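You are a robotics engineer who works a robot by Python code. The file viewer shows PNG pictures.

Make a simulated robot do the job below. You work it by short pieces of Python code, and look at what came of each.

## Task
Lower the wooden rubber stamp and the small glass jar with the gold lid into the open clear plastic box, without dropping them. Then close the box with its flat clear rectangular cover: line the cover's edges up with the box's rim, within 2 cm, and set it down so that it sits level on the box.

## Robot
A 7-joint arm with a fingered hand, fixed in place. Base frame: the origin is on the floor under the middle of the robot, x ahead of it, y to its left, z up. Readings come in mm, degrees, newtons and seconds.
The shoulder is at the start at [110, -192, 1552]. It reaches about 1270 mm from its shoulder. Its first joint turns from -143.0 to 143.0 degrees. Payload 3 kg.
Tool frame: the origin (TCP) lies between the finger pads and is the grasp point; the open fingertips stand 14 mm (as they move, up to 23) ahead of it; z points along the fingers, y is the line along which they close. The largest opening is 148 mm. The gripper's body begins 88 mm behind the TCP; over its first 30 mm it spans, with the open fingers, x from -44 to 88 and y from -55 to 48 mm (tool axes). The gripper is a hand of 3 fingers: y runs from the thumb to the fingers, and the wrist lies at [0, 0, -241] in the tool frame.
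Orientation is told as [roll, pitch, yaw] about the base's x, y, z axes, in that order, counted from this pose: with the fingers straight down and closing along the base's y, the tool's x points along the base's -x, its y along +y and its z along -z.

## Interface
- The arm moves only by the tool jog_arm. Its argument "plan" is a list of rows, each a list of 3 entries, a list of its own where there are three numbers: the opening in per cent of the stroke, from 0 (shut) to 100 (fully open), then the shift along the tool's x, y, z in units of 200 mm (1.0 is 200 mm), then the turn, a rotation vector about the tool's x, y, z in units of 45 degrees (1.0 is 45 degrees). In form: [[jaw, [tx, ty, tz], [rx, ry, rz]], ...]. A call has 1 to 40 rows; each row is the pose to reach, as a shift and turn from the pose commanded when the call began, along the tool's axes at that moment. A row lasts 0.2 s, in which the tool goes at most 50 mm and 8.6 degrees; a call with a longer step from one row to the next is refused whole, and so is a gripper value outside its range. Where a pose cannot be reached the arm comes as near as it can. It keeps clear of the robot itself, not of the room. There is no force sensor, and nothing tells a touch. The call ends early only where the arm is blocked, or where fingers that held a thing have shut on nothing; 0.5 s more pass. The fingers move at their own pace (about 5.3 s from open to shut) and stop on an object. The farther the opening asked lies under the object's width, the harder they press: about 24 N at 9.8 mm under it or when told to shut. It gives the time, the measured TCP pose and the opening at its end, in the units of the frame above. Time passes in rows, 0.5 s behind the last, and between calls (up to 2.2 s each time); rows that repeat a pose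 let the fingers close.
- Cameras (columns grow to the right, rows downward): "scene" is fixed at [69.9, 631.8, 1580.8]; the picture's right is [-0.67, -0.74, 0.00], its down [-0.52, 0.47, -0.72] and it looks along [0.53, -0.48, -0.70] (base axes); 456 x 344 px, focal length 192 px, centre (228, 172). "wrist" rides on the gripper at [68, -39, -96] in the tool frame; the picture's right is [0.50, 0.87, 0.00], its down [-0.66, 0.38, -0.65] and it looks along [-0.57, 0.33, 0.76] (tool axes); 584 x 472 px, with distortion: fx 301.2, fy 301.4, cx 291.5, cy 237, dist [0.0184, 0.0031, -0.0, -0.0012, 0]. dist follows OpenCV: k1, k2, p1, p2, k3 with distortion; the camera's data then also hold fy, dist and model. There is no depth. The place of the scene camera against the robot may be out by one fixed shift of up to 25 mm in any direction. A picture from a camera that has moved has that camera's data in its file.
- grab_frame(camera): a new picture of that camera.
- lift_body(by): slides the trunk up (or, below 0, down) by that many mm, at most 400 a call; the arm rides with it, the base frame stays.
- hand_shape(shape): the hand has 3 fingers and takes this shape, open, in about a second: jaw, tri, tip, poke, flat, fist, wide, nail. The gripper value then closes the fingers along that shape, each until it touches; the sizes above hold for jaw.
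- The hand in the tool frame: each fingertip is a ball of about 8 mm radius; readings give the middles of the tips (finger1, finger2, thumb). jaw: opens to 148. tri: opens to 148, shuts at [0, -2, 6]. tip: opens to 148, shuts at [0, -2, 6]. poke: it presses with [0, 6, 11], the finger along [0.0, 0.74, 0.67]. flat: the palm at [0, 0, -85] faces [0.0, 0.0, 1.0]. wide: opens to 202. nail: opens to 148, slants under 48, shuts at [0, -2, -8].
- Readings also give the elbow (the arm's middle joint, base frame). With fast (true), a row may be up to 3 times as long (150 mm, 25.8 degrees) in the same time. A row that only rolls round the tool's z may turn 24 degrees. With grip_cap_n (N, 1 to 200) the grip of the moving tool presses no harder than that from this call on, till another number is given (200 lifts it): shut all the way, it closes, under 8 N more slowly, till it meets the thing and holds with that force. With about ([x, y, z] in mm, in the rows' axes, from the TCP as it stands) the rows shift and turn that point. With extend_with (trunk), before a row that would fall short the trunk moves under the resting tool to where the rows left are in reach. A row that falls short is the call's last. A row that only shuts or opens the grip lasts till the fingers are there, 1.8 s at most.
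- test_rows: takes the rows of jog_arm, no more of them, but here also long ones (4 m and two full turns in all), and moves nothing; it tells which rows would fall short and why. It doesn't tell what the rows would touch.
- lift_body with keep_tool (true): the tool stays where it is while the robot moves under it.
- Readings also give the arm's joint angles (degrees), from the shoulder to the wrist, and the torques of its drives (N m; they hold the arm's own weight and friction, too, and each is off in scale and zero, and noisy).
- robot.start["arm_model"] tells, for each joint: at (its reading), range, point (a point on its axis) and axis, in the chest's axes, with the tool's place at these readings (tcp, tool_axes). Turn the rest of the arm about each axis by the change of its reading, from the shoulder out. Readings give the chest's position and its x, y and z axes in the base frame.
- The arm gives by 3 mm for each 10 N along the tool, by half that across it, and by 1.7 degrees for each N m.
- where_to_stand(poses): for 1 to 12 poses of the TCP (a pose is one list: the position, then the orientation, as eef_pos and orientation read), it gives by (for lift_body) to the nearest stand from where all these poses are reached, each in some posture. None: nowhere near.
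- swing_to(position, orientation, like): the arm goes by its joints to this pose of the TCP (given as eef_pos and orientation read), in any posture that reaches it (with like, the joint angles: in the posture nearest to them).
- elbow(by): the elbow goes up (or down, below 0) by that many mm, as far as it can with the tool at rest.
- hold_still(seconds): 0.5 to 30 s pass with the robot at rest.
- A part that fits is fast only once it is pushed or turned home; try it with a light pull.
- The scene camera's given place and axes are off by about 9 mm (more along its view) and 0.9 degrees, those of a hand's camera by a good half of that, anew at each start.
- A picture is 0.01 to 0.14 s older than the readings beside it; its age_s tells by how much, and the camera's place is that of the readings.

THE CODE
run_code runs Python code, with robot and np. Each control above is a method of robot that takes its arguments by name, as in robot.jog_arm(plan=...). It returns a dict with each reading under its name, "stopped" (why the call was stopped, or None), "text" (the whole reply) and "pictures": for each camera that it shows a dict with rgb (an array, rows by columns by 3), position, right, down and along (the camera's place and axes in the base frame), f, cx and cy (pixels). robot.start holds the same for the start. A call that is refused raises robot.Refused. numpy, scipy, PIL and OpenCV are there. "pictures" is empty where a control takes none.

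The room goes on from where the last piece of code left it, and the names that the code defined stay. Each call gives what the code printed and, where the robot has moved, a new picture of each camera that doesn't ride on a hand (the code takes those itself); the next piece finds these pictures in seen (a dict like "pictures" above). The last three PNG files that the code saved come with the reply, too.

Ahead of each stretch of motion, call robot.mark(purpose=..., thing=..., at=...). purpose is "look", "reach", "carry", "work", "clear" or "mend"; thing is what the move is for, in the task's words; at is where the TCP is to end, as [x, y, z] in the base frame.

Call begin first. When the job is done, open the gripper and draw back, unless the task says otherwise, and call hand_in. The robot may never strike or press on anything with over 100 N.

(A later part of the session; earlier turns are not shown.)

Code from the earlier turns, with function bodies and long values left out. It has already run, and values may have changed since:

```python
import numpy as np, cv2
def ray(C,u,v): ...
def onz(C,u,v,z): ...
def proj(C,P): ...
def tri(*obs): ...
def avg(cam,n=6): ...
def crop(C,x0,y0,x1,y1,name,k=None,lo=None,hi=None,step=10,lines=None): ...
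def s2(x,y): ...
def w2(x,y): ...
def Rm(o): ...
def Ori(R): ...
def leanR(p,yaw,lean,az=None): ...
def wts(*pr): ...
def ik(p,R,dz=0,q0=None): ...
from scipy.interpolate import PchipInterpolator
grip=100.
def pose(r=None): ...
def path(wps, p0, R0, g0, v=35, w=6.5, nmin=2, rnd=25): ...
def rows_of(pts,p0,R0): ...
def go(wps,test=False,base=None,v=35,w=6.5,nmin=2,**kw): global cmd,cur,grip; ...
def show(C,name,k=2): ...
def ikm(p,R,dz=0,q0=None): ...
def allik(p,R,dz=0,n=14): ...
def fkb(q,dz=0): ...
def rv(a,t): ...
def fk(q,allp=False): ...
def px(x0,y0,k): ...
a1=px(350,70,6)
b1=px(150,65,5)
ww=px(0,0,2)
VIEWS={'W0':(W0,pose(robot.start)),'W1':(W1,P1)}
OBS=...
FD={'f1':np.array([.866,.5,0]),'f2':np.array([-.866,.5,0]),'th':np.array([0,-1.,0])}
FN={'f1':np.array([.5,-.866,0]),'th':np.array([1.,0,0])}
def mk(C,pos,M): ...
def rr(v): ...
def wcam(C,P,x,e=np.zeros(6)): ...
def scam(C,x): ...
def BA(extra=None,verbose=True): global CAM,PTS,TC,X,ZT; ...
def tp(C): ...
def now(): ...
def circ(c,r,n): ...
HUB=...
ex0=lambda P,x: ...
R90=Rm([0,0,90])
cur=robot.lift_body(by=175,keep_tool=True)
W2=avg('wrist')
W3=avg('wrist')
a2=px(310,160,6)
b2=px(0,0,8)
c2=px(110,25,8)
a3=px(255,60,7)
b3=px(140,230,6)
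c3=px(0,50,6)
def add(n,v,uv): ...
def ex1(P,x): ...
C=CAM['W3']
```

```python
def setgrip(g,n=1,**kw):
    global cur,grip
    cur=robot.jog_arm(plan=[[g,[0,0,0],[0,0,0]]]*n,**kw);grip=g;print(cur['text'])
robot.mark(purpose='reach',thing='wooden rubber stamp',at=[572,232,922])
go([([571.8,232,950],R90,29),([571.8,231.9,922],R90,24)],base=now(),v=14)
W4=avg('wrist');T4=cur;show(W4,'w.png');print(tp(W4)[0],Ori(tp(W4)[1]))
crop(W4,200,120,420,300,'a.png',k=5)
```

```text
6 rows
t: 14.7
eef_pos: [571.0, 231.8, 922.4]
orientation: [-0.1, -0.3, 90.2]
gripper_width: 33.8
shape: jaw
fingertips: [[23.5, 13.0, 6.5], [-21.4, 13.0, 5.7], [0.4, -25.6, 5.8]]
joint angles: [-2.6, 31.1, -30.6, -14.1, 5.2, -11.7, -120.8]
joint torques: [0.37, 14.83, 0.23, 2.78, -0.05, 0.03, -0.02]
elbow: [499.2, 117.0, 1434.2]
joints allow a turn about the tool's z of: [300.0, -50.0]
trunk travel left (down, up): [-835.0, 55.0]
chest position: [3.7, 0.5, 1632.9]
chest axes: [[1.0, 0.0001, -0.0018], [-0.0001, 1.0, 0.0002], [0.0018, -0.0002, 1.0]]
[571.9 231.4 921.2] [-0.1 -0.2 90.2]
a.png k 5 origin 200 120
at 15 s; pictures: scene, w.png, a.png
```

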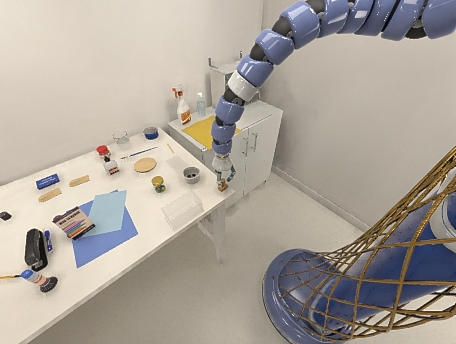

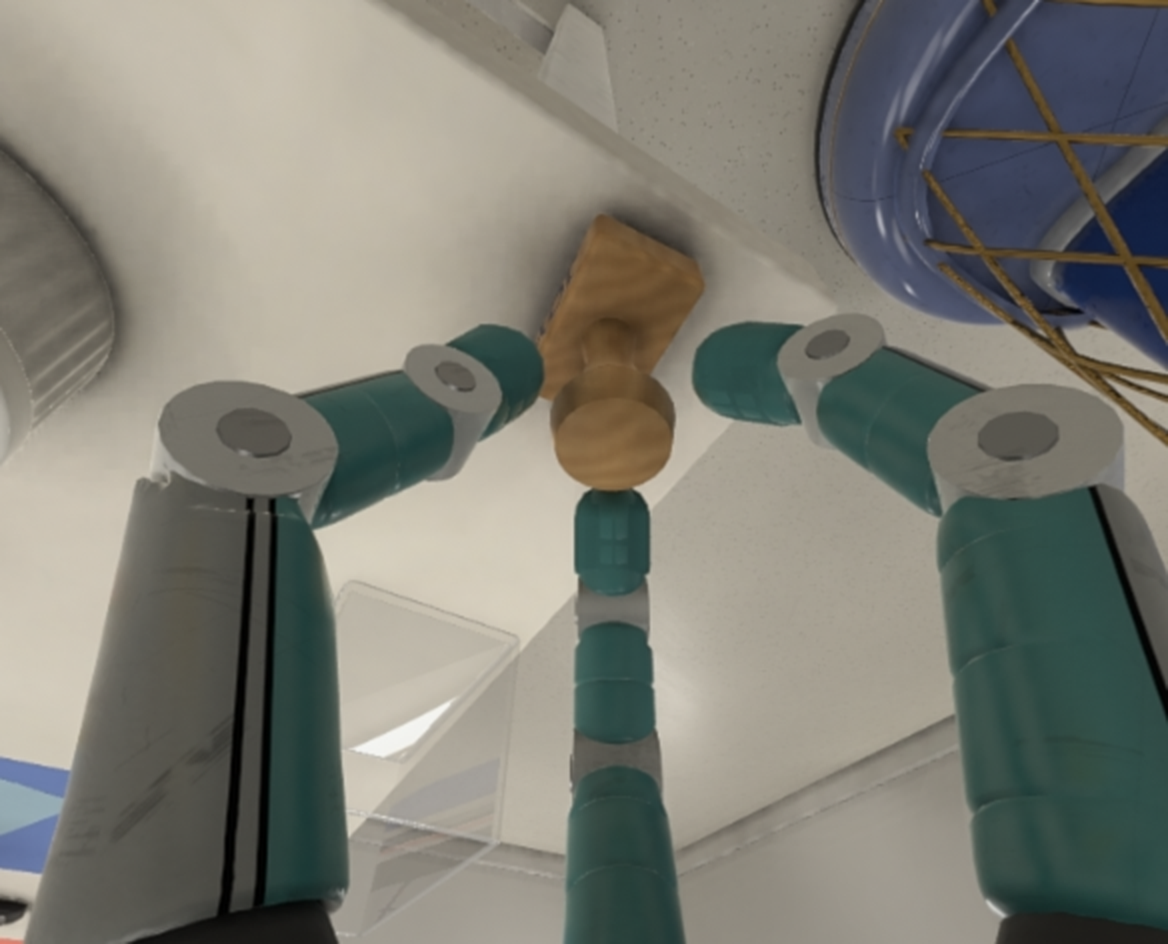

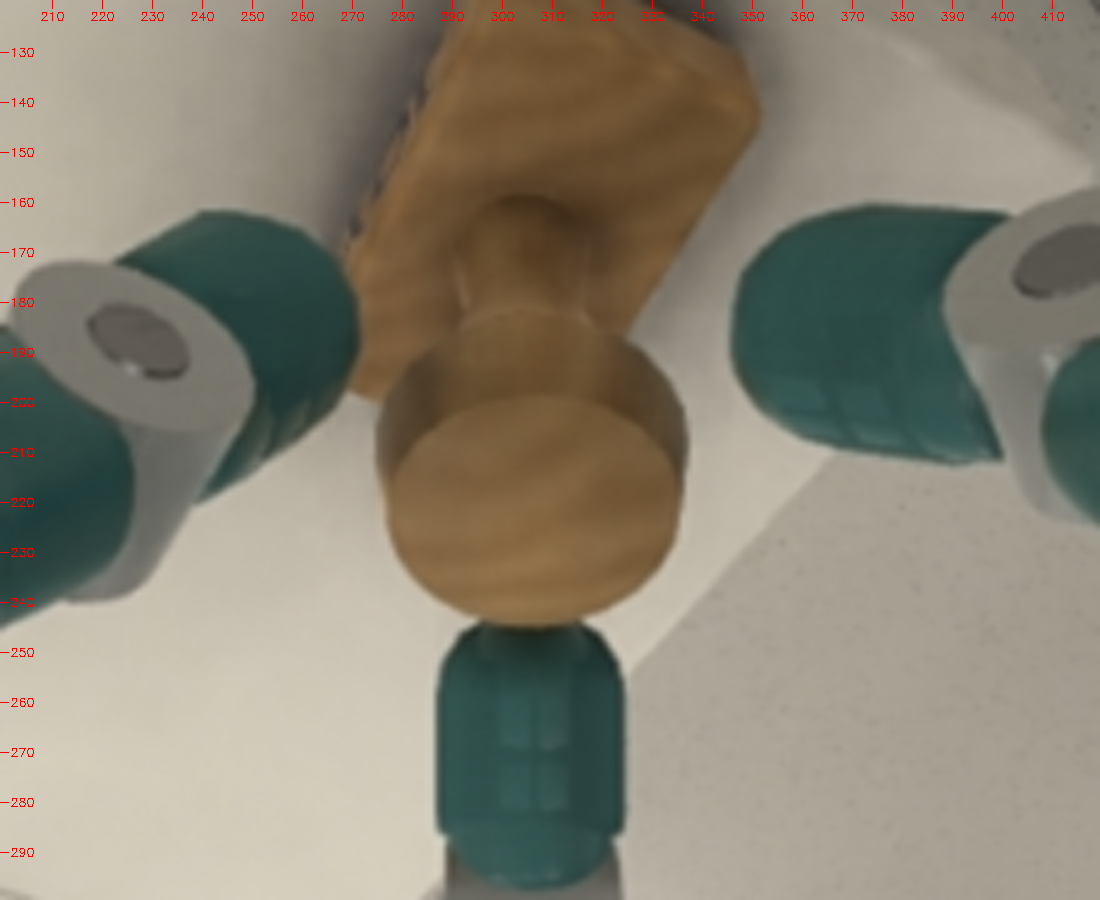

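```python
a4=px(200,120,5);VIEWS['W4']=(W4,tp(W4))
add('knob','W4',a4(535,517));add('knob','W3',a3(358,675));add('sb1','W4',a4(338,392));add('sb2','W4',a4(765,110));add('T_c2','W4',ww(837,305))
HUB['W4t']=(25.7,{('th','D'):a4(139,340),('th','P'):ww(253.5,432)});HUB['W4f']=(25.9,{('f1','D'):ww(827.5,343),('f1','P'):ww(1018,435)})
BA(extra=ex1,verbose=False)
for n in ('knob','sb1','sb2','rim1','rim2','rim3','rim4','lid','covA'):print(n,PTS[n])
k=PTS['knob'];p,R=tp(W4);print('knob top in tool',R.T@(k-p))
crop(CAM['W4'],240,150,370,280,'a.png',k=8,lines=[circ(k,11.9,[0,0,1]),circ(k-[0,0,5],13,[0,0,1]),circ(k-[0,0,10],13,[0,0,1])]+[circ(p+R@t,8,p+R@t-CAM['W4']['position']) for t in np.array(T4['fingertips'])])
```

```text
cost 60.7 120 wrist [-5.7 -4.   2.4  0.1 -0.2  0.1] [0.6 0.5 2.  0.1 0.1 0.1] scene [ 5.4 -1.6  3.9 -0.  -0.2  0.9] ZT 856.9 2.7 hw [8.7 9.8]
W0 81.8 [ 77.7 -15.5  65.4 -47.3] 21.9 34.1
W1t 35.2 [ 41.8 -14.5  59.  -43.9] 21.7 34.0
W1f 35.2 [ 48.6 -10.8  57.8 -43.4] 21.5 34.0
W4t 25.7 [ 35.3 -13.3  54.1 -41.6] 21.6 34.0
W4f 25.9 [ 41.8  -8.8  53.1 -41. ] 21.8 34.1
knob [571.4 232.6 918.8]
sb1 [582.6 252.9 882.4]
sb2 [557.8 208.9 871.4]
rim1 [599.4 386.1 939.8]
rim2 [521.9 387.1 939.7]
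rim3 [525.4 533.7 939.7]
rim4 [602.  532.1 939.8]
lid [769.8 468.8 927.3]
covA [794.6 268.7 861.3]
knob top in tool [-1.2  0.5  2.4]
a.png k 8 origin 240 150
at 15 s; pictures: a.png
```

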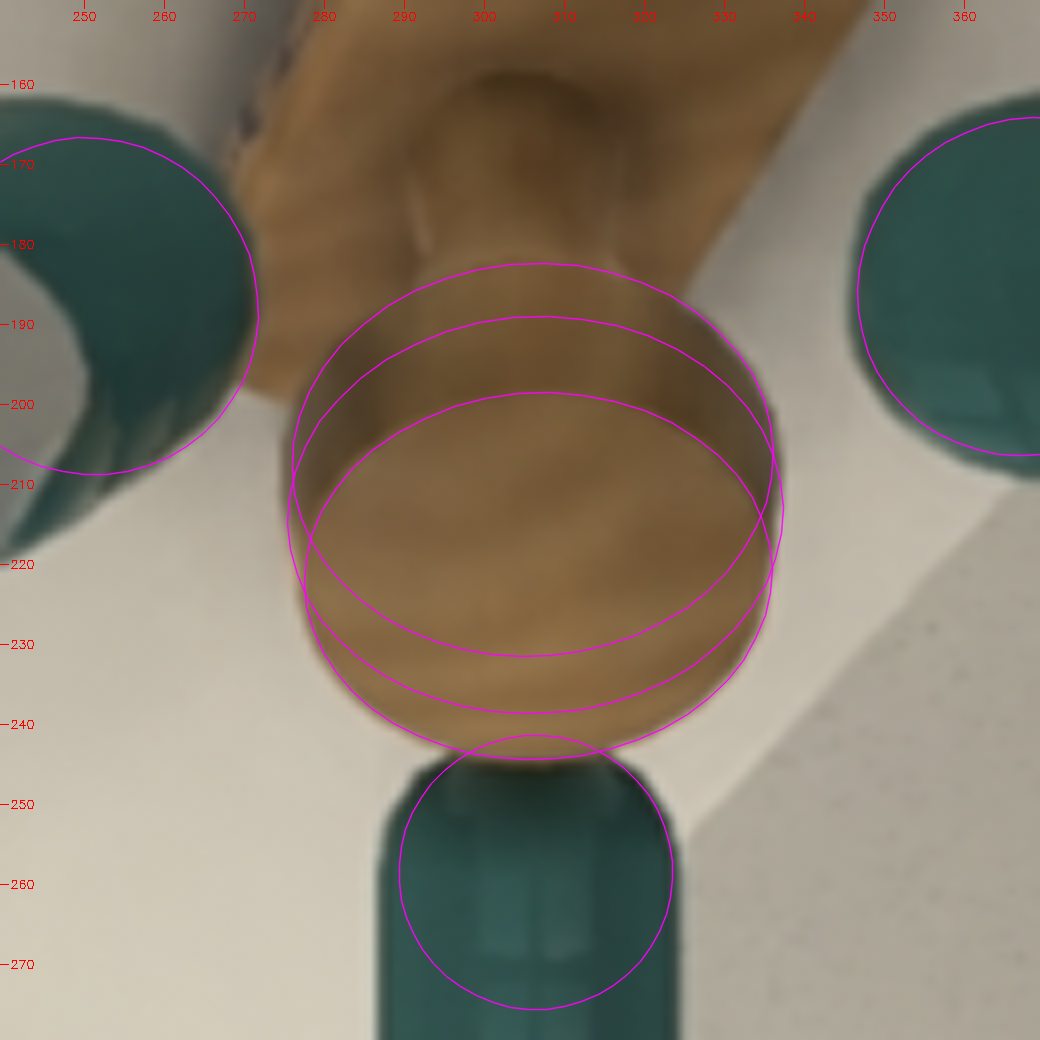

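```python
OBS.pop('sb1');OBS.pop('sb2')
setgrip(8,grip_cap_n=8)
W5=avg('wrist',3);T5=cur;show(W5,'w.png');print(tp(W5)[0],Ori(tp(W5)[1]))
RIM=np.array([PTS['rim%d'%i] for i in (1,2,3,4)]);BC=RIM.mean(0);bu=(RIM[2]+RIM[3]-RIM[0]-RIM[1]);bu/=np.linalg.norm(bu);bv=np.array([bu[1],-bu[0],0]);BY=np.degrees(np.arctan2(bu[1],bu[0]))
print(BC,BY,np.linalg.norm(RIM[0]-RIM[1]),np.linalg.norm(RIM[2]-RIM[3]),np.linalg.norm(RIM[0]-RIM[3]))
go([([572,235,965],R90,8),([566,300,1025],R90,8),([557,425,1025],R90,8),([557,425,924],R90,8)],test=True,base=now());
```

```text
t: 15.7
eef_pos: [571.1, 231.8, 922.2]
orientation: [-0.1, -0.4, 90.2]
gripper_width: 26.8
shape: jaw
fingertips: [[15.9, 8.6, 4.6], [-16.1, 9.5, 5.7], [-0.3, -17.8, 5.0]]
joint angles: [-2.5, 31.1, -30.6, -14.1, 5.2, -11.7, -120.8]
joint torques: [-0.11, 14.73, 0.3, 2.74, 0.02, 0.07, 0.0]
elbow: [499.5, 116.8, 1433.1]
joints allow a turn about the tool's z of: [300.0, -50.0]
trunk travel left (down, up): [-835.0, 55.0]
chest position: [3.8, 0.6, 1632.8]
chest axes: [[1.0, 0.0, -0.0018], [0.0, 1.0, 0.0001], [0.0018, -0.0001, 1.0]]
[572.  231.4 920.9] [-0.1 -0.3 90.1]
[562.2 459.8 939.7] 88.79839826236483 77.53981836708154 76.58632561974014 146.02986883612726
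13 rows every row is in reach
fingertips at the last pose, as now bent (base frame): [[547.0, 411.0, 921.0], [546.0, 443.0, 920.0], [574.0, 427.0, 920.0]]
at 16 s; pictures: scene, w.png
```

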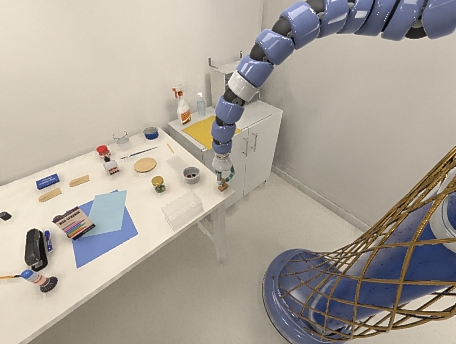

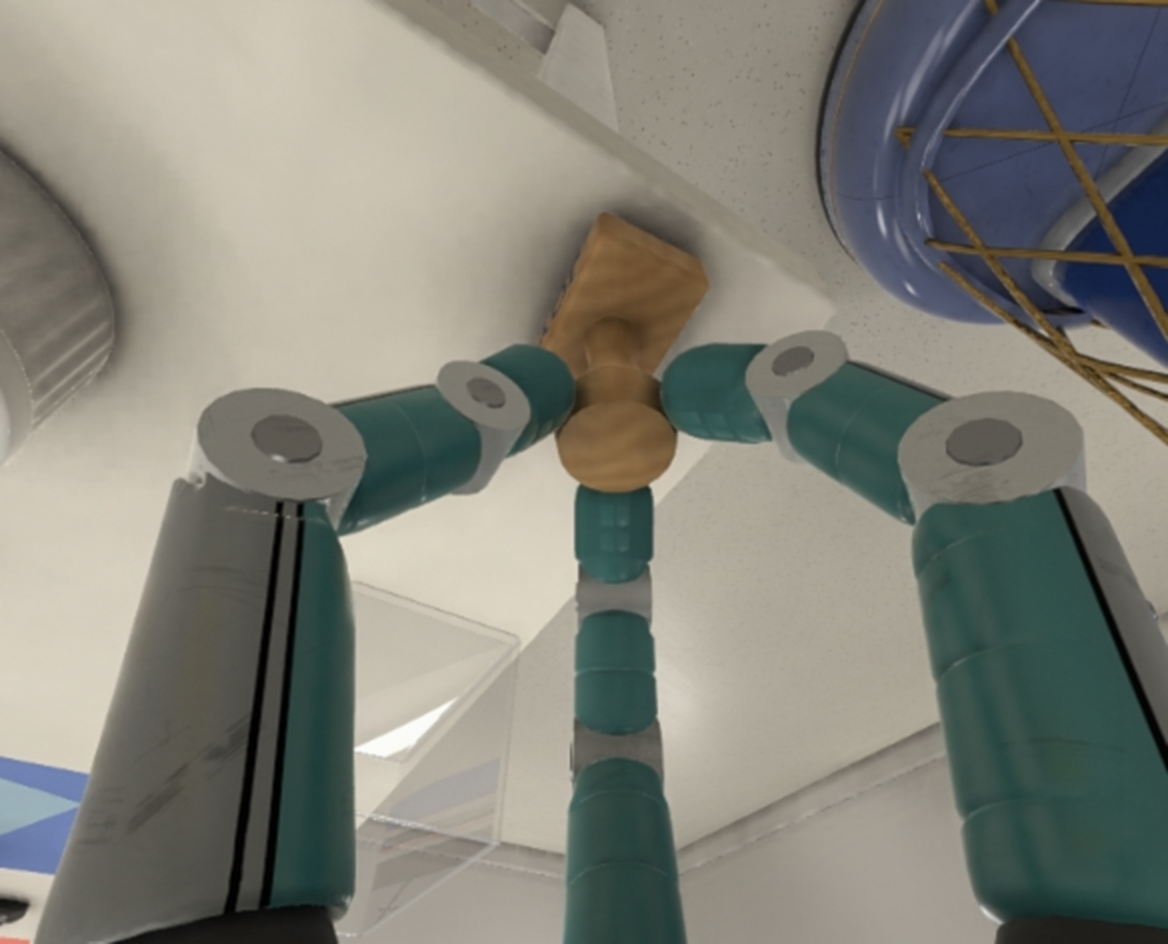

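```python
def hub(fg,j,o):
    a,d=ray(TC,*o);hw=X[13] if j=='D' else X[14];P=a+d*(hw-a@FN[fg])/(d@FN[fg]);return round(P@FD[fg],1),round(P[2],1)
h5=[hub('th','D',ww(485,392)),hub('th','P',ww(286,438)),hub('f1','D',ww(793,360)),hub('f1','P',ww(983,441))];print(h5)
RH=[21.4,25.8,35.2,81.8]
GT=np.array([[*h5[0],*h5[1]],[35.3,-13.3,54.1,-41.6],[41.8,-14.5,59,-43.9],[77.7,-15.5,65.4,-47.3]])
GF=np.array([[*h5[2],*h5[3]],[41.8,-8.8,53.1,-41],[48.6,-10.8,57.8,-43.4],[77.7,-15.5,65.4,-47.3]])
def finger(fg,rho):
    g=PchipInterpolator(RH,GT if fg=='th' else GF)(rho)
    J=np.array([[rho,6],g[:2],g[2:],[40,-85]]);pts=np.concatenate([np.linspace(J[i],J[i+1],12) for i in range(3)])
    return pts[:,:1]*FD[fg]+pts[:,1:]*[0,0,1],np.repeat([8.5,9,10],12)
ZR=BC[2];WI,LI,TW=37.3,71.8,2.5
def walldist(P):
    u=np.abs((P-BC)@bu);v=np.abs((P-BC)@bv);z=np.maximum(P[:,2]-ZR,0)
    ins=np.minimum(LI-u,WI-v);out=np.hypot(np.maximum(u-LI-TW,0),np.maximum(v-WI-TW,0))
    return np.hypot(np.where(ins>0,ins,out),z)
def clear(p,R,rho):
    o={}
    for fg in FD:
        q,r=finger(fg,rho[fg] if isinstance(rho,dict) else rho);o[fg]=round(float((walldist(p+q@R.T)-r).min()),1)
    return o
p5,R5=tp(W5);k=PTS['knob']+[-.7,0,0]
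sa=np.array([-.093,.996,0]);sb=np.array([.996,.093,0])
SB=np.array([[k[0],k[1],ZT]+sa*23.5*i+sb*15*j for i in(-1,1) for j in(-1,1)]);SBt=(SB-p5)@R5
for lean in (0,4,7,10):
  for dyaw in (0,):
    R=rr(bv*-lean)@Rm([0,0,BY+dyaw]);z=ZT+3-(SBt@R.T)[:,2].min()
    for u in (-20,-24,-28,-32):
        best=max(((min(clear(np.r_[(BC+bu*u+bv*v)[:2],z],R,23.5).values()),v) for v in np.arange(-12,2,.5)))
        p=np.r_[(BC+bu*u+bv*best[1])[:2],z]
        print(lean,dyaw,u,best[1],round(z,1),clear(p,R,21.4),clear(p,R,23.5),'base u',((p+SBt@R.T-BC)@bu)[[0,3]])
print('jar')
for lean in (10,18,22):
  for dep in (4,6):
    R=rr(bu*-lean)@Rm([0,0,BY-180])
    for u in (14,18,22):
        mid=np.r_[(BC+bu*u+bv*-4)[:2],ZT+3+70-dep];p=mid-R@[0,18.9,6]
        print(lean,dep,u,R[:,2].round(2),clear(p,R,37.8),clear(p,R,40.5))
```

```text
[(np.float64(30.2), np.float64(-13.8)), (np.float64(51.0), np.float64(-40.6)), (np.float64(36.3), np.float64(-9.0)), (np.float64(50.1), np.float64(-40.2))]
0 0 -20 -7.5 924.1 {'f1': 0.9, 'f2': 0.9, 'th': 1.5} {'f1': -0.3, 'f2': -0.3, 'th': -0.5} base u [-43.9   5.7]
0 0 -24 -7.5 924.1 {'f1': 0.9, 'f2': 0.9, 'th': 1.5} {'f1': -0.3, 'f2': -0.3, 'th': -0.5} base u [-47.9   1.7]
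0 0 -28 -6.0 924.1 {'f1': 0.3, 'f2': 2.4, 'th': 0.2} {'f1': -1.8, 'f2': 1.2, 'th': -1.6} base u [-51.9  -2.3]
0 0 -32 -1.5 924.1 {'f1': -3.6, 'f2': 6.8, 'th': -3.3} {'f1': -5.5, 'f2': 5.6, 'th': -5.3} base u [-55.9  -6.3]
4 0 -20 -7.0 925.7 {'f1': 2.3, 'f2': 1.3, 'th': 2.0} {'f1': 1.1, 'f2': 0.1, 'th': 0.0} base u [-48.3   1.1]
4 0 -24 -7.0 925.7 {'f1': 2.3, 'f2': 1.3, 'th': 2.0} {'f1': 1.1, 'f2': 0.1, 'th': 0.0} base u [-52.3  -2.9]
4 0 -28 -7.0 925.7 {'f1': 2.3, 'f2': 1.3, 'th': 2.0} {'f1': 0.5, 'f2': 0.1, 'th': 0.0} base u [-56.3  -6.9]
4 0 -32 -3.0 925.7 {'f1': -1.1, 'f2': 5.2, 'th': -1.2} {'f1': -3.2, 'f2': 4.0, 'th': -3.1} base u [-60.3 -10.9]
7 0 -20 -6.5 926.7 {'f1': 3.3, 'f2': 1.5, 'th': 2.2} {'f1': 2.0, 'f2': 0.3, 'th': 0.1} base u [-51.5  -2.3]
7 0 -24 -6.5 926.7 {'f1': 3.3, 'f2': 1.5, 'th': 2.2} {'f1': 2.0, 'f2': 0.3, 'th': 0.1} base u [-55.5  -6.3]
7 0 -28 -6.5 926.7 {'f1': 3.3, 'f2': 1.5, 'th': 2.2} {'f1': 2.0, 'f2': 0.3, 'th': 0.1} base u [-59.5 -10.3]
7 0 -32 -4.0 926.7 {'f1': 0.4, 'f2': 4.0, 'th': 0.2} {'f1': -1.8, 'f2': 2.7, 'th': -1.8} base u [-63.5 -14.3]
10 0 -20 -6.0 927.6 {'f1': 4.3, 'f2': 1.8, 'th': 2.2} {'f1': 3.0, 'f2': 0.5, 'th': 0.1} base u [-54.6  -5.9]
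10 0 -24 -6.0 927.6 {'f1': 4.3, 'f2': 1.8, 'th': 2.2} {'f1': 3.0, 'f2': 0.5, 'th': 0.1} base u [-58.6  -9.9]
10 0 -28 -6.0 927.6 {'f1': 4.3, 'f2': 1.8, 'th': 2.2} {'f1': 3.0, 'f2': 0.5, 'th': 0.1} base u [-62.6 -13.9]
10 0 -32 -5.0 927.6 {'f1': 1.6, 'f2': 2.8, 'th': 1.4} {'f1': -0.7, 'f2': 1.5, 'th': -0.6} base u [-66.6 -17.9]
jar
10 4 14 [ 0.2 -0.  -1. ] {'f1': 5.8, 'f2': 24.8, 'th': 11.5} {'f1': 4.5, 'f2': 26.1, 'th': 14.2}
10 4 18 [ 0.2 -0.  -1. ] {'f1': 2.0, 'f2': 24.8, 'th': 11.5} {'f1': 0.8, 'f2': 26.1, 'th': 14.2}
10 4 22 [ 0.2 -0.  -1. ] {'f1': -1.5, 'f2': 24.8, 'th': 11.5} {'f1': -2.4, 'f2': 26.1, 'th': 14.2}
10 6 14 [ 0.2 -0.  -1. ] {'f1': 5.4, 'f2': 24.8, 'th': 11.5} {'f1': 3.9, 'f2': 26.1, 'th': 14.2}
10 6 18 [ 0.2 -0.  -1. ] {'f1': 1.4, 'f2': 24.8, 'th': 11.5} {'f1': 0.0, 'f2': 26.1, 'th': 14.2}
10 6 22 [ 0.2 -0.  -1. ] {'f1': -2.4, 'f2': 24.8, 'th': 11.5} {'f1': -3.6, 'f2': 26.1, 'th': 14.2}
18 4 14 [ 0.3 -0.  -0.9] {'f1': 5.9, 'f2': 24.8, 'th': 9.6} {'f1': 4.6, 'f2': 26.0, 'th': 12.2}
18 4 18 [ 0.3 -0.  -0.9] {'f1': 2.1, 'f2': 24.8, 'th': 9.6} {'f1': 1.0, 'f2': 26.0, 'th': 12.2}
18 4 22 [ 0.3 -0.  -0.9] {'f1': -1.4, 'f2': 24.8, 'th': 9.6} {'f1': -2.1, 'f2': 26.0, 'th': 12.2}
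18 6 14 [ 0.3 -0.  -0.9] {'f1': 5.4, 'f2': 24.8, 'th': 9.6} {'f1': 4.0, 'f2': 25.6, 'th': 12.2}
18 6 18 [ 0.3 -0.  -0.9] {'f1': 1.5, 'f2': 24.8, 'th': 9.6} {'f1': 0.2, 'f2': 25.6, 'th': 12.2}
18 6 22 [ 0.3 -0.  -0.9] {'f1': -2.3, 'f2': 24.8, 'th': 9.6} {'f1': -3.4, 'f2': 25.6, 'th': 12.2}
22 4 14 [ 0.4 -0.  -0.9] {'f1': 5.9, 'f2': 23.8, 'th': 8.3} {'f1': 4.6, 'f2': 24.6, 'th': 10.8}
22 4 18 [ 0.4 -0.  -0.9] {'f1': 2.1, 'f2': 23.8, 'th': 8.3} {'f1': 1.1, 'f2': 24.6, 'th': 10.8}
22 4 22 [ 0.4 -0.  -0.9] {'f1': -1.4, 'f2': 23.8, 'th': 8.3} {'f1': -2.1, 'f2': 24.6, 'th': 10.8}
22 6 14 [ 0.4 -0.  -0.9] {'f1': 5.4, 'f2': 23.2, 'th': 8.3} {'f1': 4.0, 'f2': 24.0, 'th': 10.8}
22 6 18 [ 0.4 -0.  -0.9] {'f1': 1.5, 'f2': 23.2, 'th': 8.3} {'f1': 0.2, 'f2': 24.0, 'th': 10.8}
22 6 22 [ 0.4 -0.  -0.9] {'f1': -2.3, 'f2': 23.2, 'th': 8.3} {'f1': -3.4, 'f2': 24.0, 'th': 10.8}
at 16 s; pictures: none, as the robot has not moved
```

```python
RS=rr(bv*-5.5)@Rm([0,0,BY]);zs=ZT+3-(SBt@RS.T)[:,2].min();PS=np.r_[(BC-27*bu-6.8*bv)[:2],zs];print(PS,clear(PS,RS,21.4),clear(PS,RS,23.5),(PS+SBt@RS.T-BC)@bu)
robot.mark(purpose='carry',thing='wooden rubber stamp',at=[float(x) for x in PS.round()])
wp=[([572,233,958],R90,8,12),([566,305,1028],R90,8,28),([PS[0],PS[1]-25,1028],RS,8,28),([PS[0],PS[1],1012],RS,8,15)]
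pts=go(wp,test=True,base=now())
print([(round((p+SBt@R.T)[:,1].max()),round((p+SBt@R.T)[:,2].min())) for p,R,g in pts])
```

```text
[554.8 432.9 926.2] {'f1': 2.8, 'f2': 1.4, 'th': 2.1} {'f1': 1.5, 'f2': 0.2, 'th': 0.1} [-56.9 -54.2 -10.3  -7.6]
15 rows every row is in reach
fingertips at the last pose, as now bent (base frame): [[545.0, 419.0, 1011.0], [544.0, 450.0, 1007.0], [572.0, 434.0, 1008.0]]
[(258, 861), (258, 868), (258, 880), (263, 893), (274, 908), (292, 926), (311, 945), (332, 957), (355, 963), (380, 963), (404, 962), (424, 959), (440, 953), (448, 948), (452, 946)]
at 16 s; pictures: scene
```

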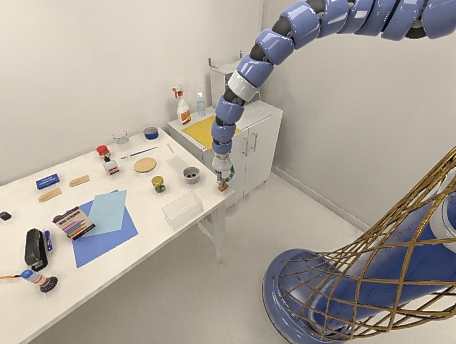

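```python
wp[2]=([PS[0],PS[1]-12,1028],RS,8,28);wp[3]=([PS[0],PS[1],1014],RS,8,15)
go(wp,base=now())
W6=avg('wrist');T6=cur;show(W6,'w.png');print(tp(W6)[0],Ori(tp(W6)[1]))
def cal(W): return wcam(W,tp(W),X)
def loop(P): return list(P)+[P[0]]
p,R=tp(W6)
crop(cal(W6),130,40,430,360,'a.png',k=4,lines=[loop(RIM),loop((p+SBt@R.T)[[0,1,3,2]])])
```

```text
15 rows
t: 19.7
eef_pos: [554.2, 434.5, 1015.6]
orientation: [0.2, 5.4, 88.7]
gripper_width: 25.4
shape: jaw
fingertips: [[16.1, 8.2, 5.1], [-16.1, 9.5, 5.7], [0.1, -19.3, 5.2]]
joint angles: [-36.8, 25.2, -12.7, 0.6, -8.5, -28.2, -115.8]
joint torques: [0.48, 22.78, -2.01, 4.36, -0.13, -0.01, -0.02]
elbow: [440.5, 247.2, 1405.4]
joints allow a turn about the tool's z of: [300.0, -50.0]
trunk travel left (down, up): [-835.0, 55.0]
chest position: [2.7, 1.5, 1631.8]
chest axes: [[1.0, 0.0001, -0.0015], [-0.0001, 1.0, -0.0005], [0.0015, 0.0005, 1.0]]
[ 555.2  434.2 1014.1] [ 0.1  5.5 88.7]
a.png k 4 origin 130 40
at 20 s; pictures: scene, w.png, a.png
```

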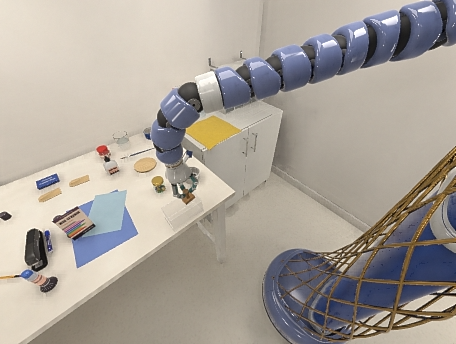

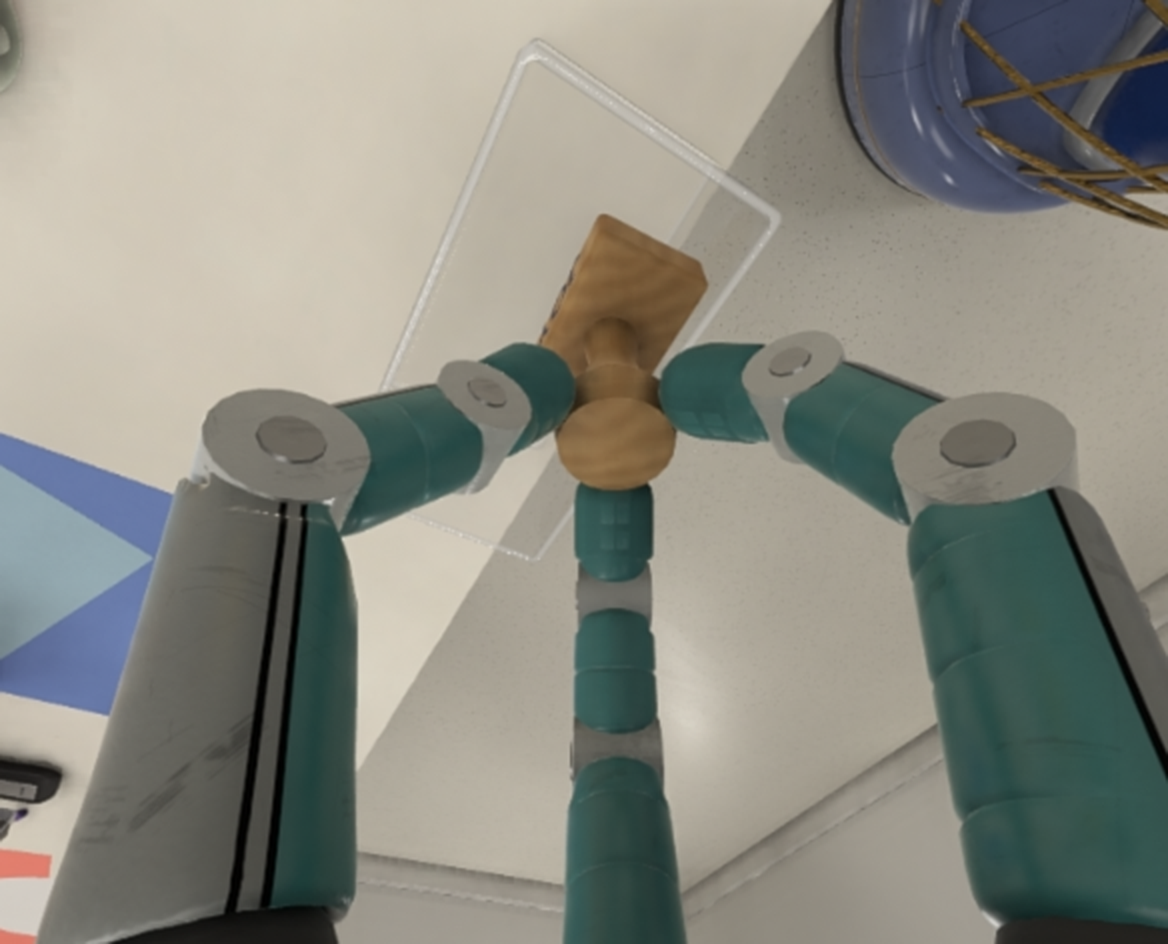

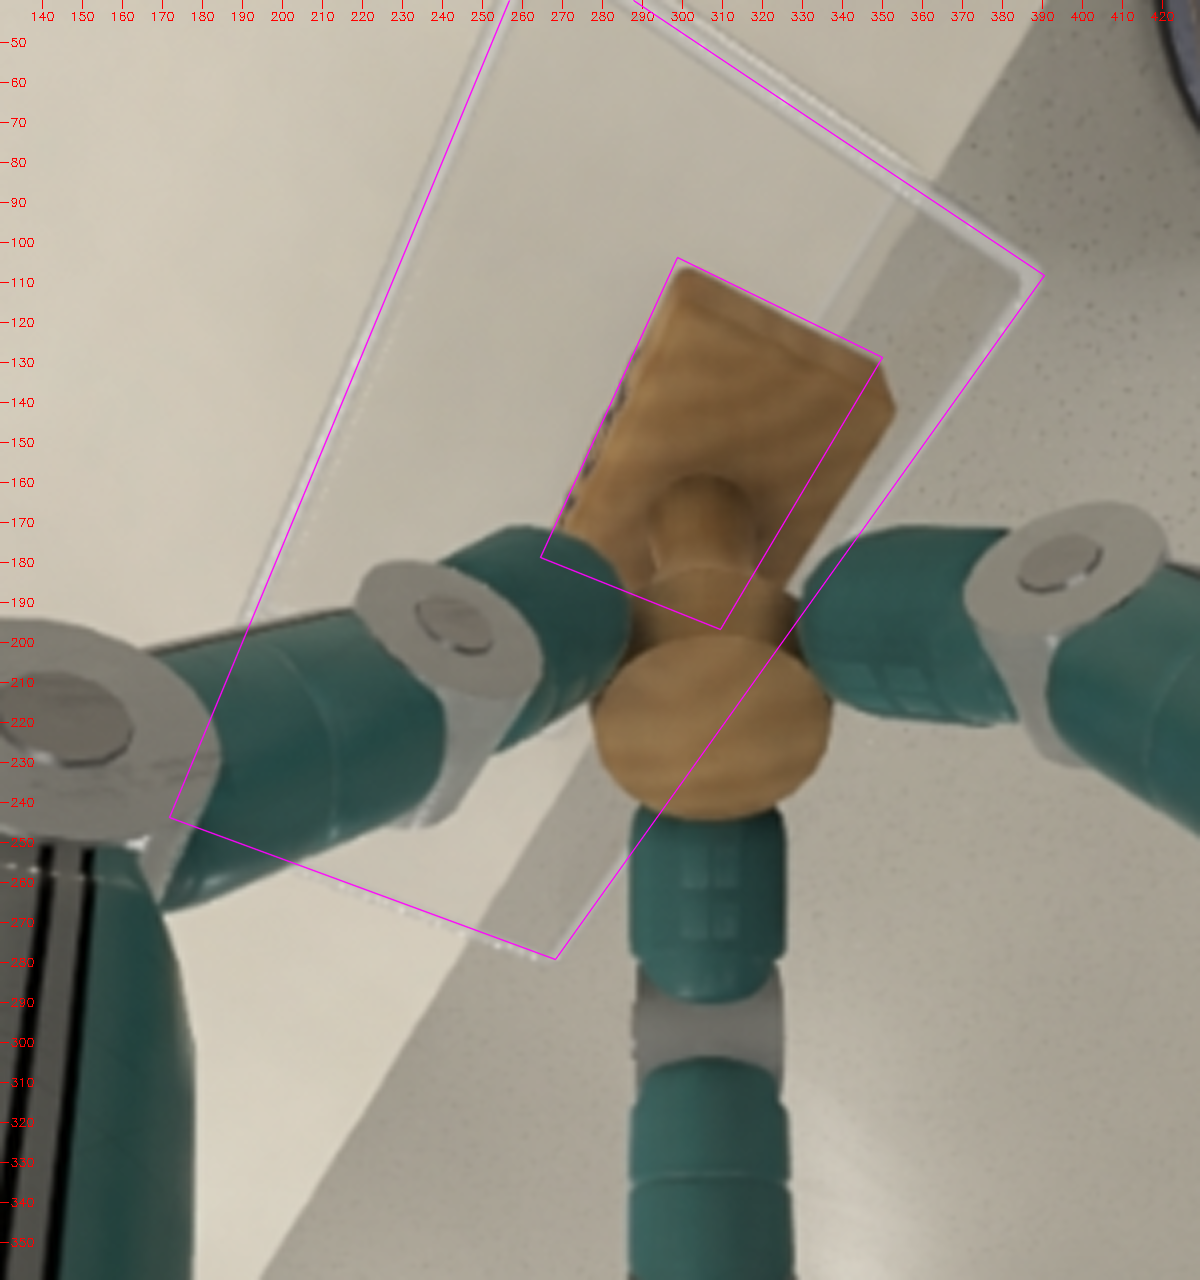

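```python
C=cal(W6)
m=np.array([onz(C,*ww(*p),ZR) for p in [(527,45),(779,216),(533,560)]]);print(m-RIM[:3])
PS2=PS+(m-RIM[:3]).mean(0);print(PS2)
go([([PS2[0],PS2[1],950],RS,8,16),(PS2+[0,0,5],RS,8,6)],base=now())
W7=avg('wrist');T7=cur;show(W7,'w.png');p,R=tp(W7);print(p,Ori(R))
crop(cal(W7),100,40,500,420,'a.png',k=3,lines=[loop(RIM),loop((p+SBt@R.T)[[0,1,3,2]])])
```

```text
[[ 0.5 -0.3 -0. ]
 [ 1.  -0.   0.1]
 [ 1.5  1.1  0. ]]
[555.8 433.2 926.3]
10 rows
t: 21.4
eef_pos: [554.9, 432.3, 972.6]
orientation: [0.0, 5.6, 89.1]
gripper_width: 25.6
shape: jaw
fingertips: [[16.1, 8.2, 5.1], [-15.7, 8.8, 5.2], [0.1, -19.3, 5.2]]
joint angles: [-55.1, 23.9, -0.6, 1.5, -3.5, -27.4, -122.3]
joint torques: [0.25, 24.0, -0.43, 2.83, -0.22, 0.19, 0.01]
elbow: [415.8, 262.8, 1370.1]
out of reach, approached as far as the arm can: row 5 (row 5: the arm can't take that pose from this posture; short by 12.0 mm and 0.0 degrees)
joints allow a turn about the tool's z of: [290.0, -50.0]
trunk travel left (down, up): [-835.0, 55.0]
chest position: [2.6, 1.5, 1631.9]
chest axes: [[1.0, 0.0, -0.0015], [0.0, 1.0, -0.0005], [0.0015, 0.0005, 1.0]]
[556.5 431.4 972.1] [-0.1  5.7 89.1]
a.png k 3 origin 100 40
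at 21 s; pictures: scene, w.png, a.png
```

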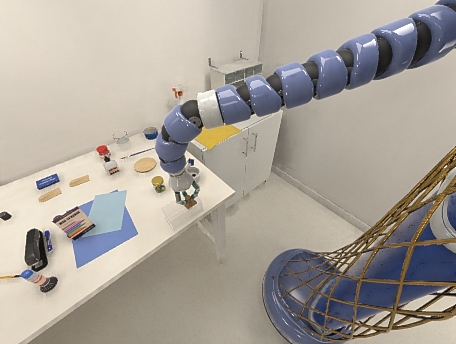

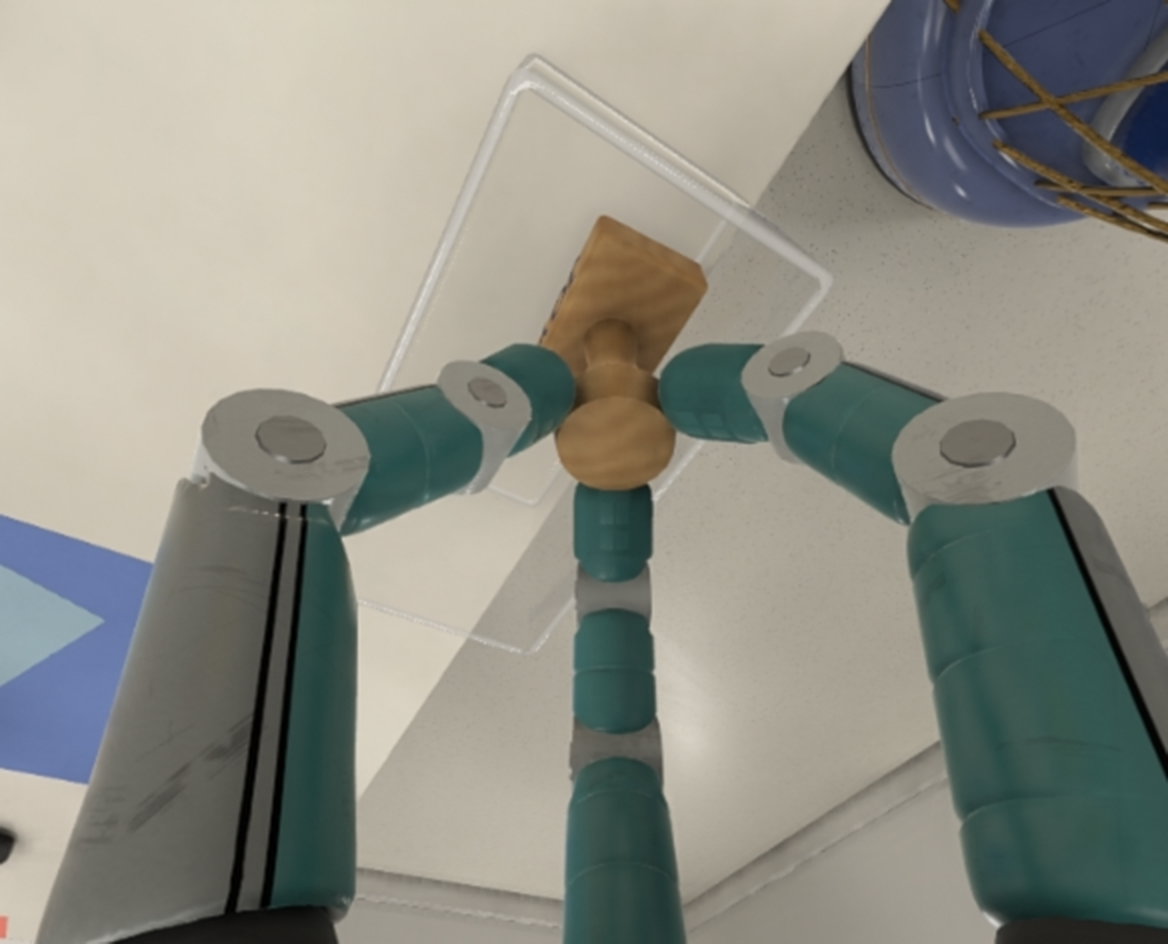

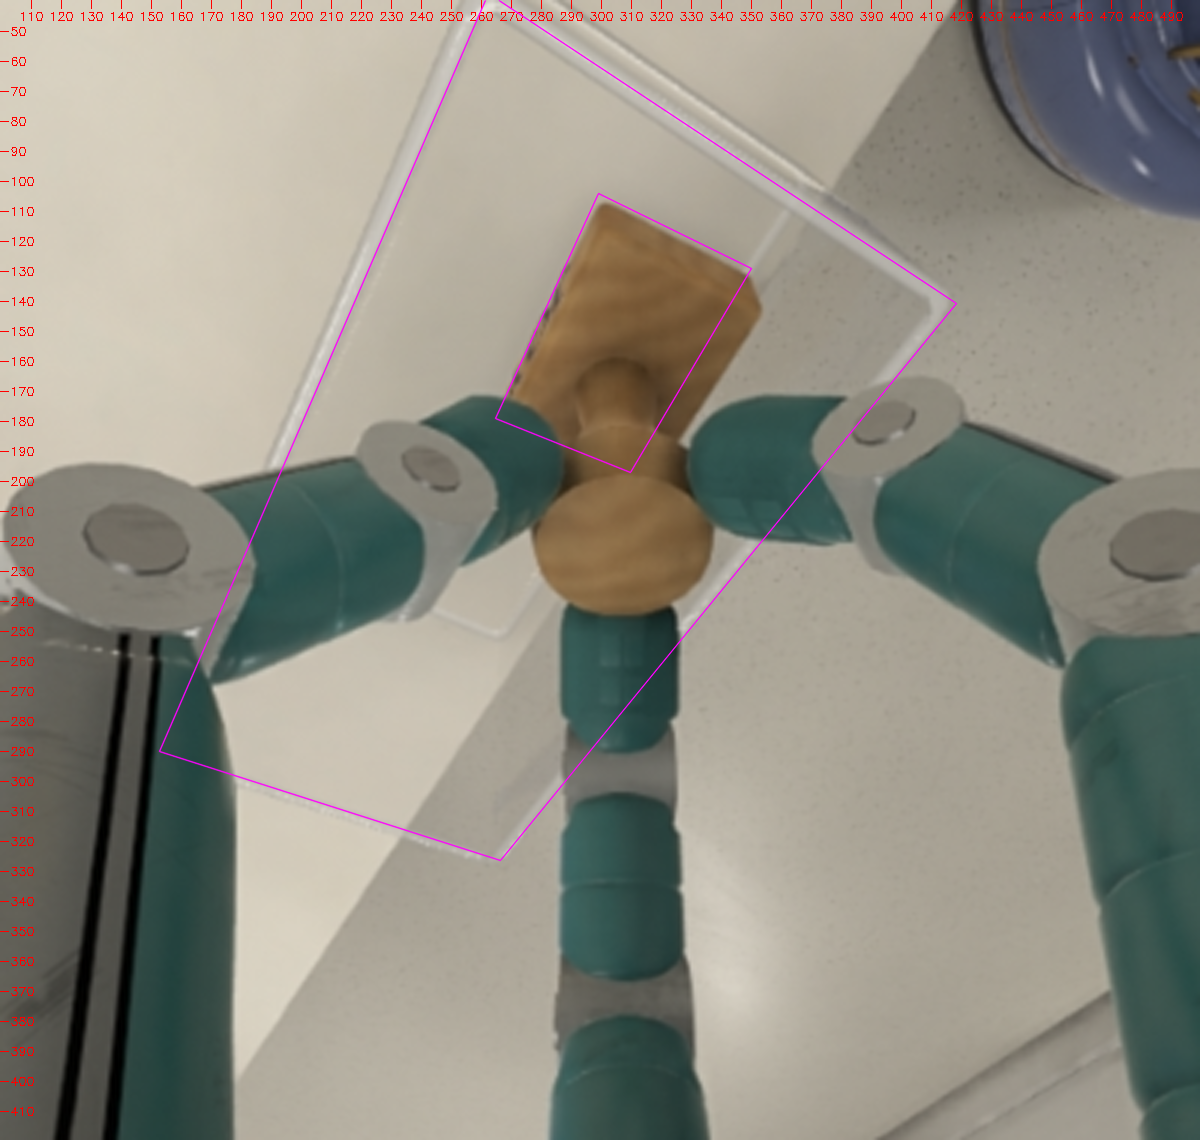

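```python
cur=robot.lift_body(by=-140,keep_tool=True);print(cur['text'])
W7=avg('wrist');T7=cur;p,R=tp(W7);print(p,Ori(R))
wp=[([PS2[0],PS2[1],950],RS,8,12),(PS2+[0,0,5],RS,8,6)]
go(wp,base=now(),test=True)
crop(cal(W7),100,20,500,420,'a.png',k=3,lines=[loop(RIM),loop((p+SBt@R.T)[[0,1,3,2]])])
```

```text
t: 25.8
eef_pos: [554.6, 433.2, 972.3]
orientation: [-0.1, 5.5, 89.1]
gripper_width: 25.6
shape: jaw
fingertips: [[16.1, 8.2, 5.1], [-15.7, 8.8, 5.2], [0.1, -19.3, 5.2]]
joint angles: [-50.6, 20.8, -4.4, 12.7, -7.9, -39.3, -124.1]
joint torques: [0.2, 22.84, -0.76, 4.28, -0.21, 0.03, 0.0]
elbow: [402.8, 245.0, 1239.7]
trunk travel left (down, up): [-695.0, 195.0]
chest position: [2.4, 0.8, 1491.4]
chest axes: [[1.0, 0.0003, -0.0014], [-0.0003, 1.0, -0.0005], [0.0014, 0.0005, 1.0]]
[555.2 432.6 972.1] [-0.2  5.7 89.1]
7 rows every row is in reach
fingertips at the last pose, as now bent (base frame): [[545.0, 417.0, 928.0], [546.0, 449.0, 925.0], [573.0, 432.0, 927.0]]
a.png k 3 origin 100 20
at 26 s; pictures: scene, a.png
```

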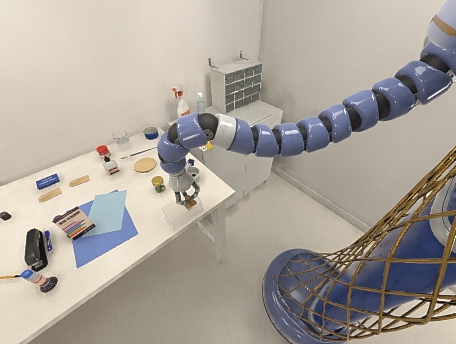

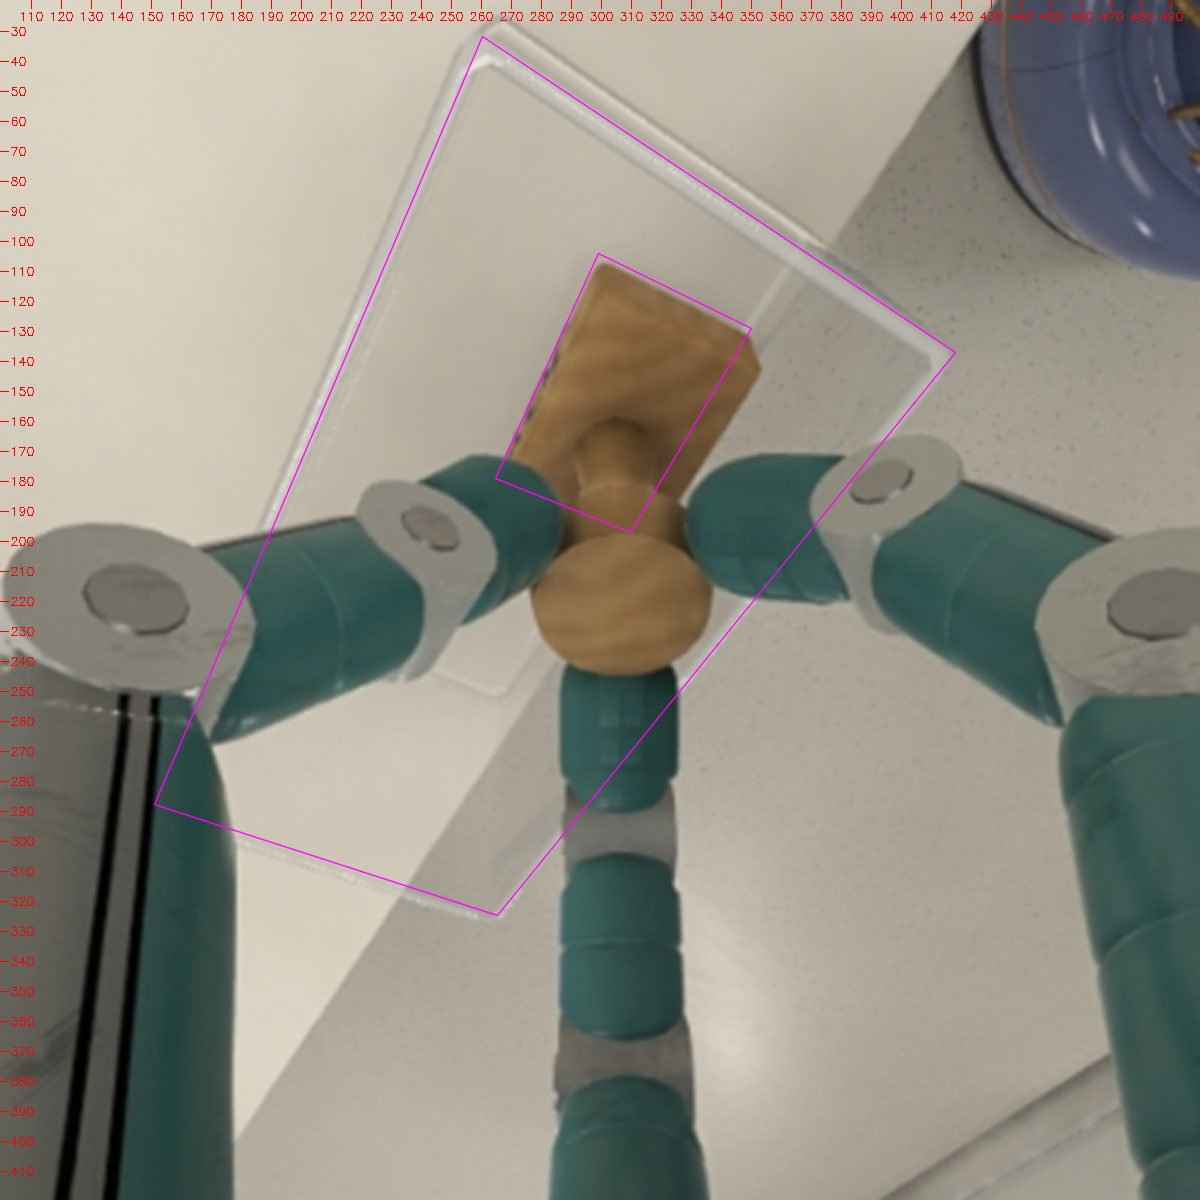

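```python
PS2=PS+[1.2,.8,0]
go([([PS2[0],PS2[1],950],RS,8,12),(PS2+[0,0,3],RS,8,6)],base=now())
W8=avg('wrist');T8=cur;p,R=tp(W8);print(p,Ori(R),clear(p-[1.2,.8,0],R,21.4))
crop(cal(W8),100,20,500,420,'a.png',k=3,lines=[loop(RIM),loop((p+SBt@R.T)[[0,1,3,2]])])
```

```text
8 rows
t: 27.7
eef_pos: [555.1, 432.0, 930.3]
orientation: [0.4, 5.2, 88.7]
gripper_width: 25.6
shape: jaw
fingertips: [[16.1, 8.2, 5.1], [-15.7, 8.8, 5.2], [0.1, -19.3, 5.2]]
joint angles: [-49.7, 20.8, -4.5, 10.8, -7.1, -36.8, -122.9]
joint torques: [0.17, 24.13, -1.27, 4.9, -0.18, -0.01, -0.03]
elbow: [407.5, 242.2, 1224.7]
joints allow a turn about the tool's z of: [300.0, -60.0]
trunk travel left (down, up): [-695.0, 195.0]
chest position: [2.4, 0.8, 1491.5]
chest axes: [[1.0, 0.0, -0.0014], [0.0, 1.0, -0.0005], [0.0014, 0.0005, 1.0]]
[555.7 432.9 929.9] [ 0.4  5.4 88.6] {'f1': 3.2, 'f2': 2.1, 'th': 4.4}
a.png k 3 origin 100 20
at 28 s; pictures: scene, a.png
```

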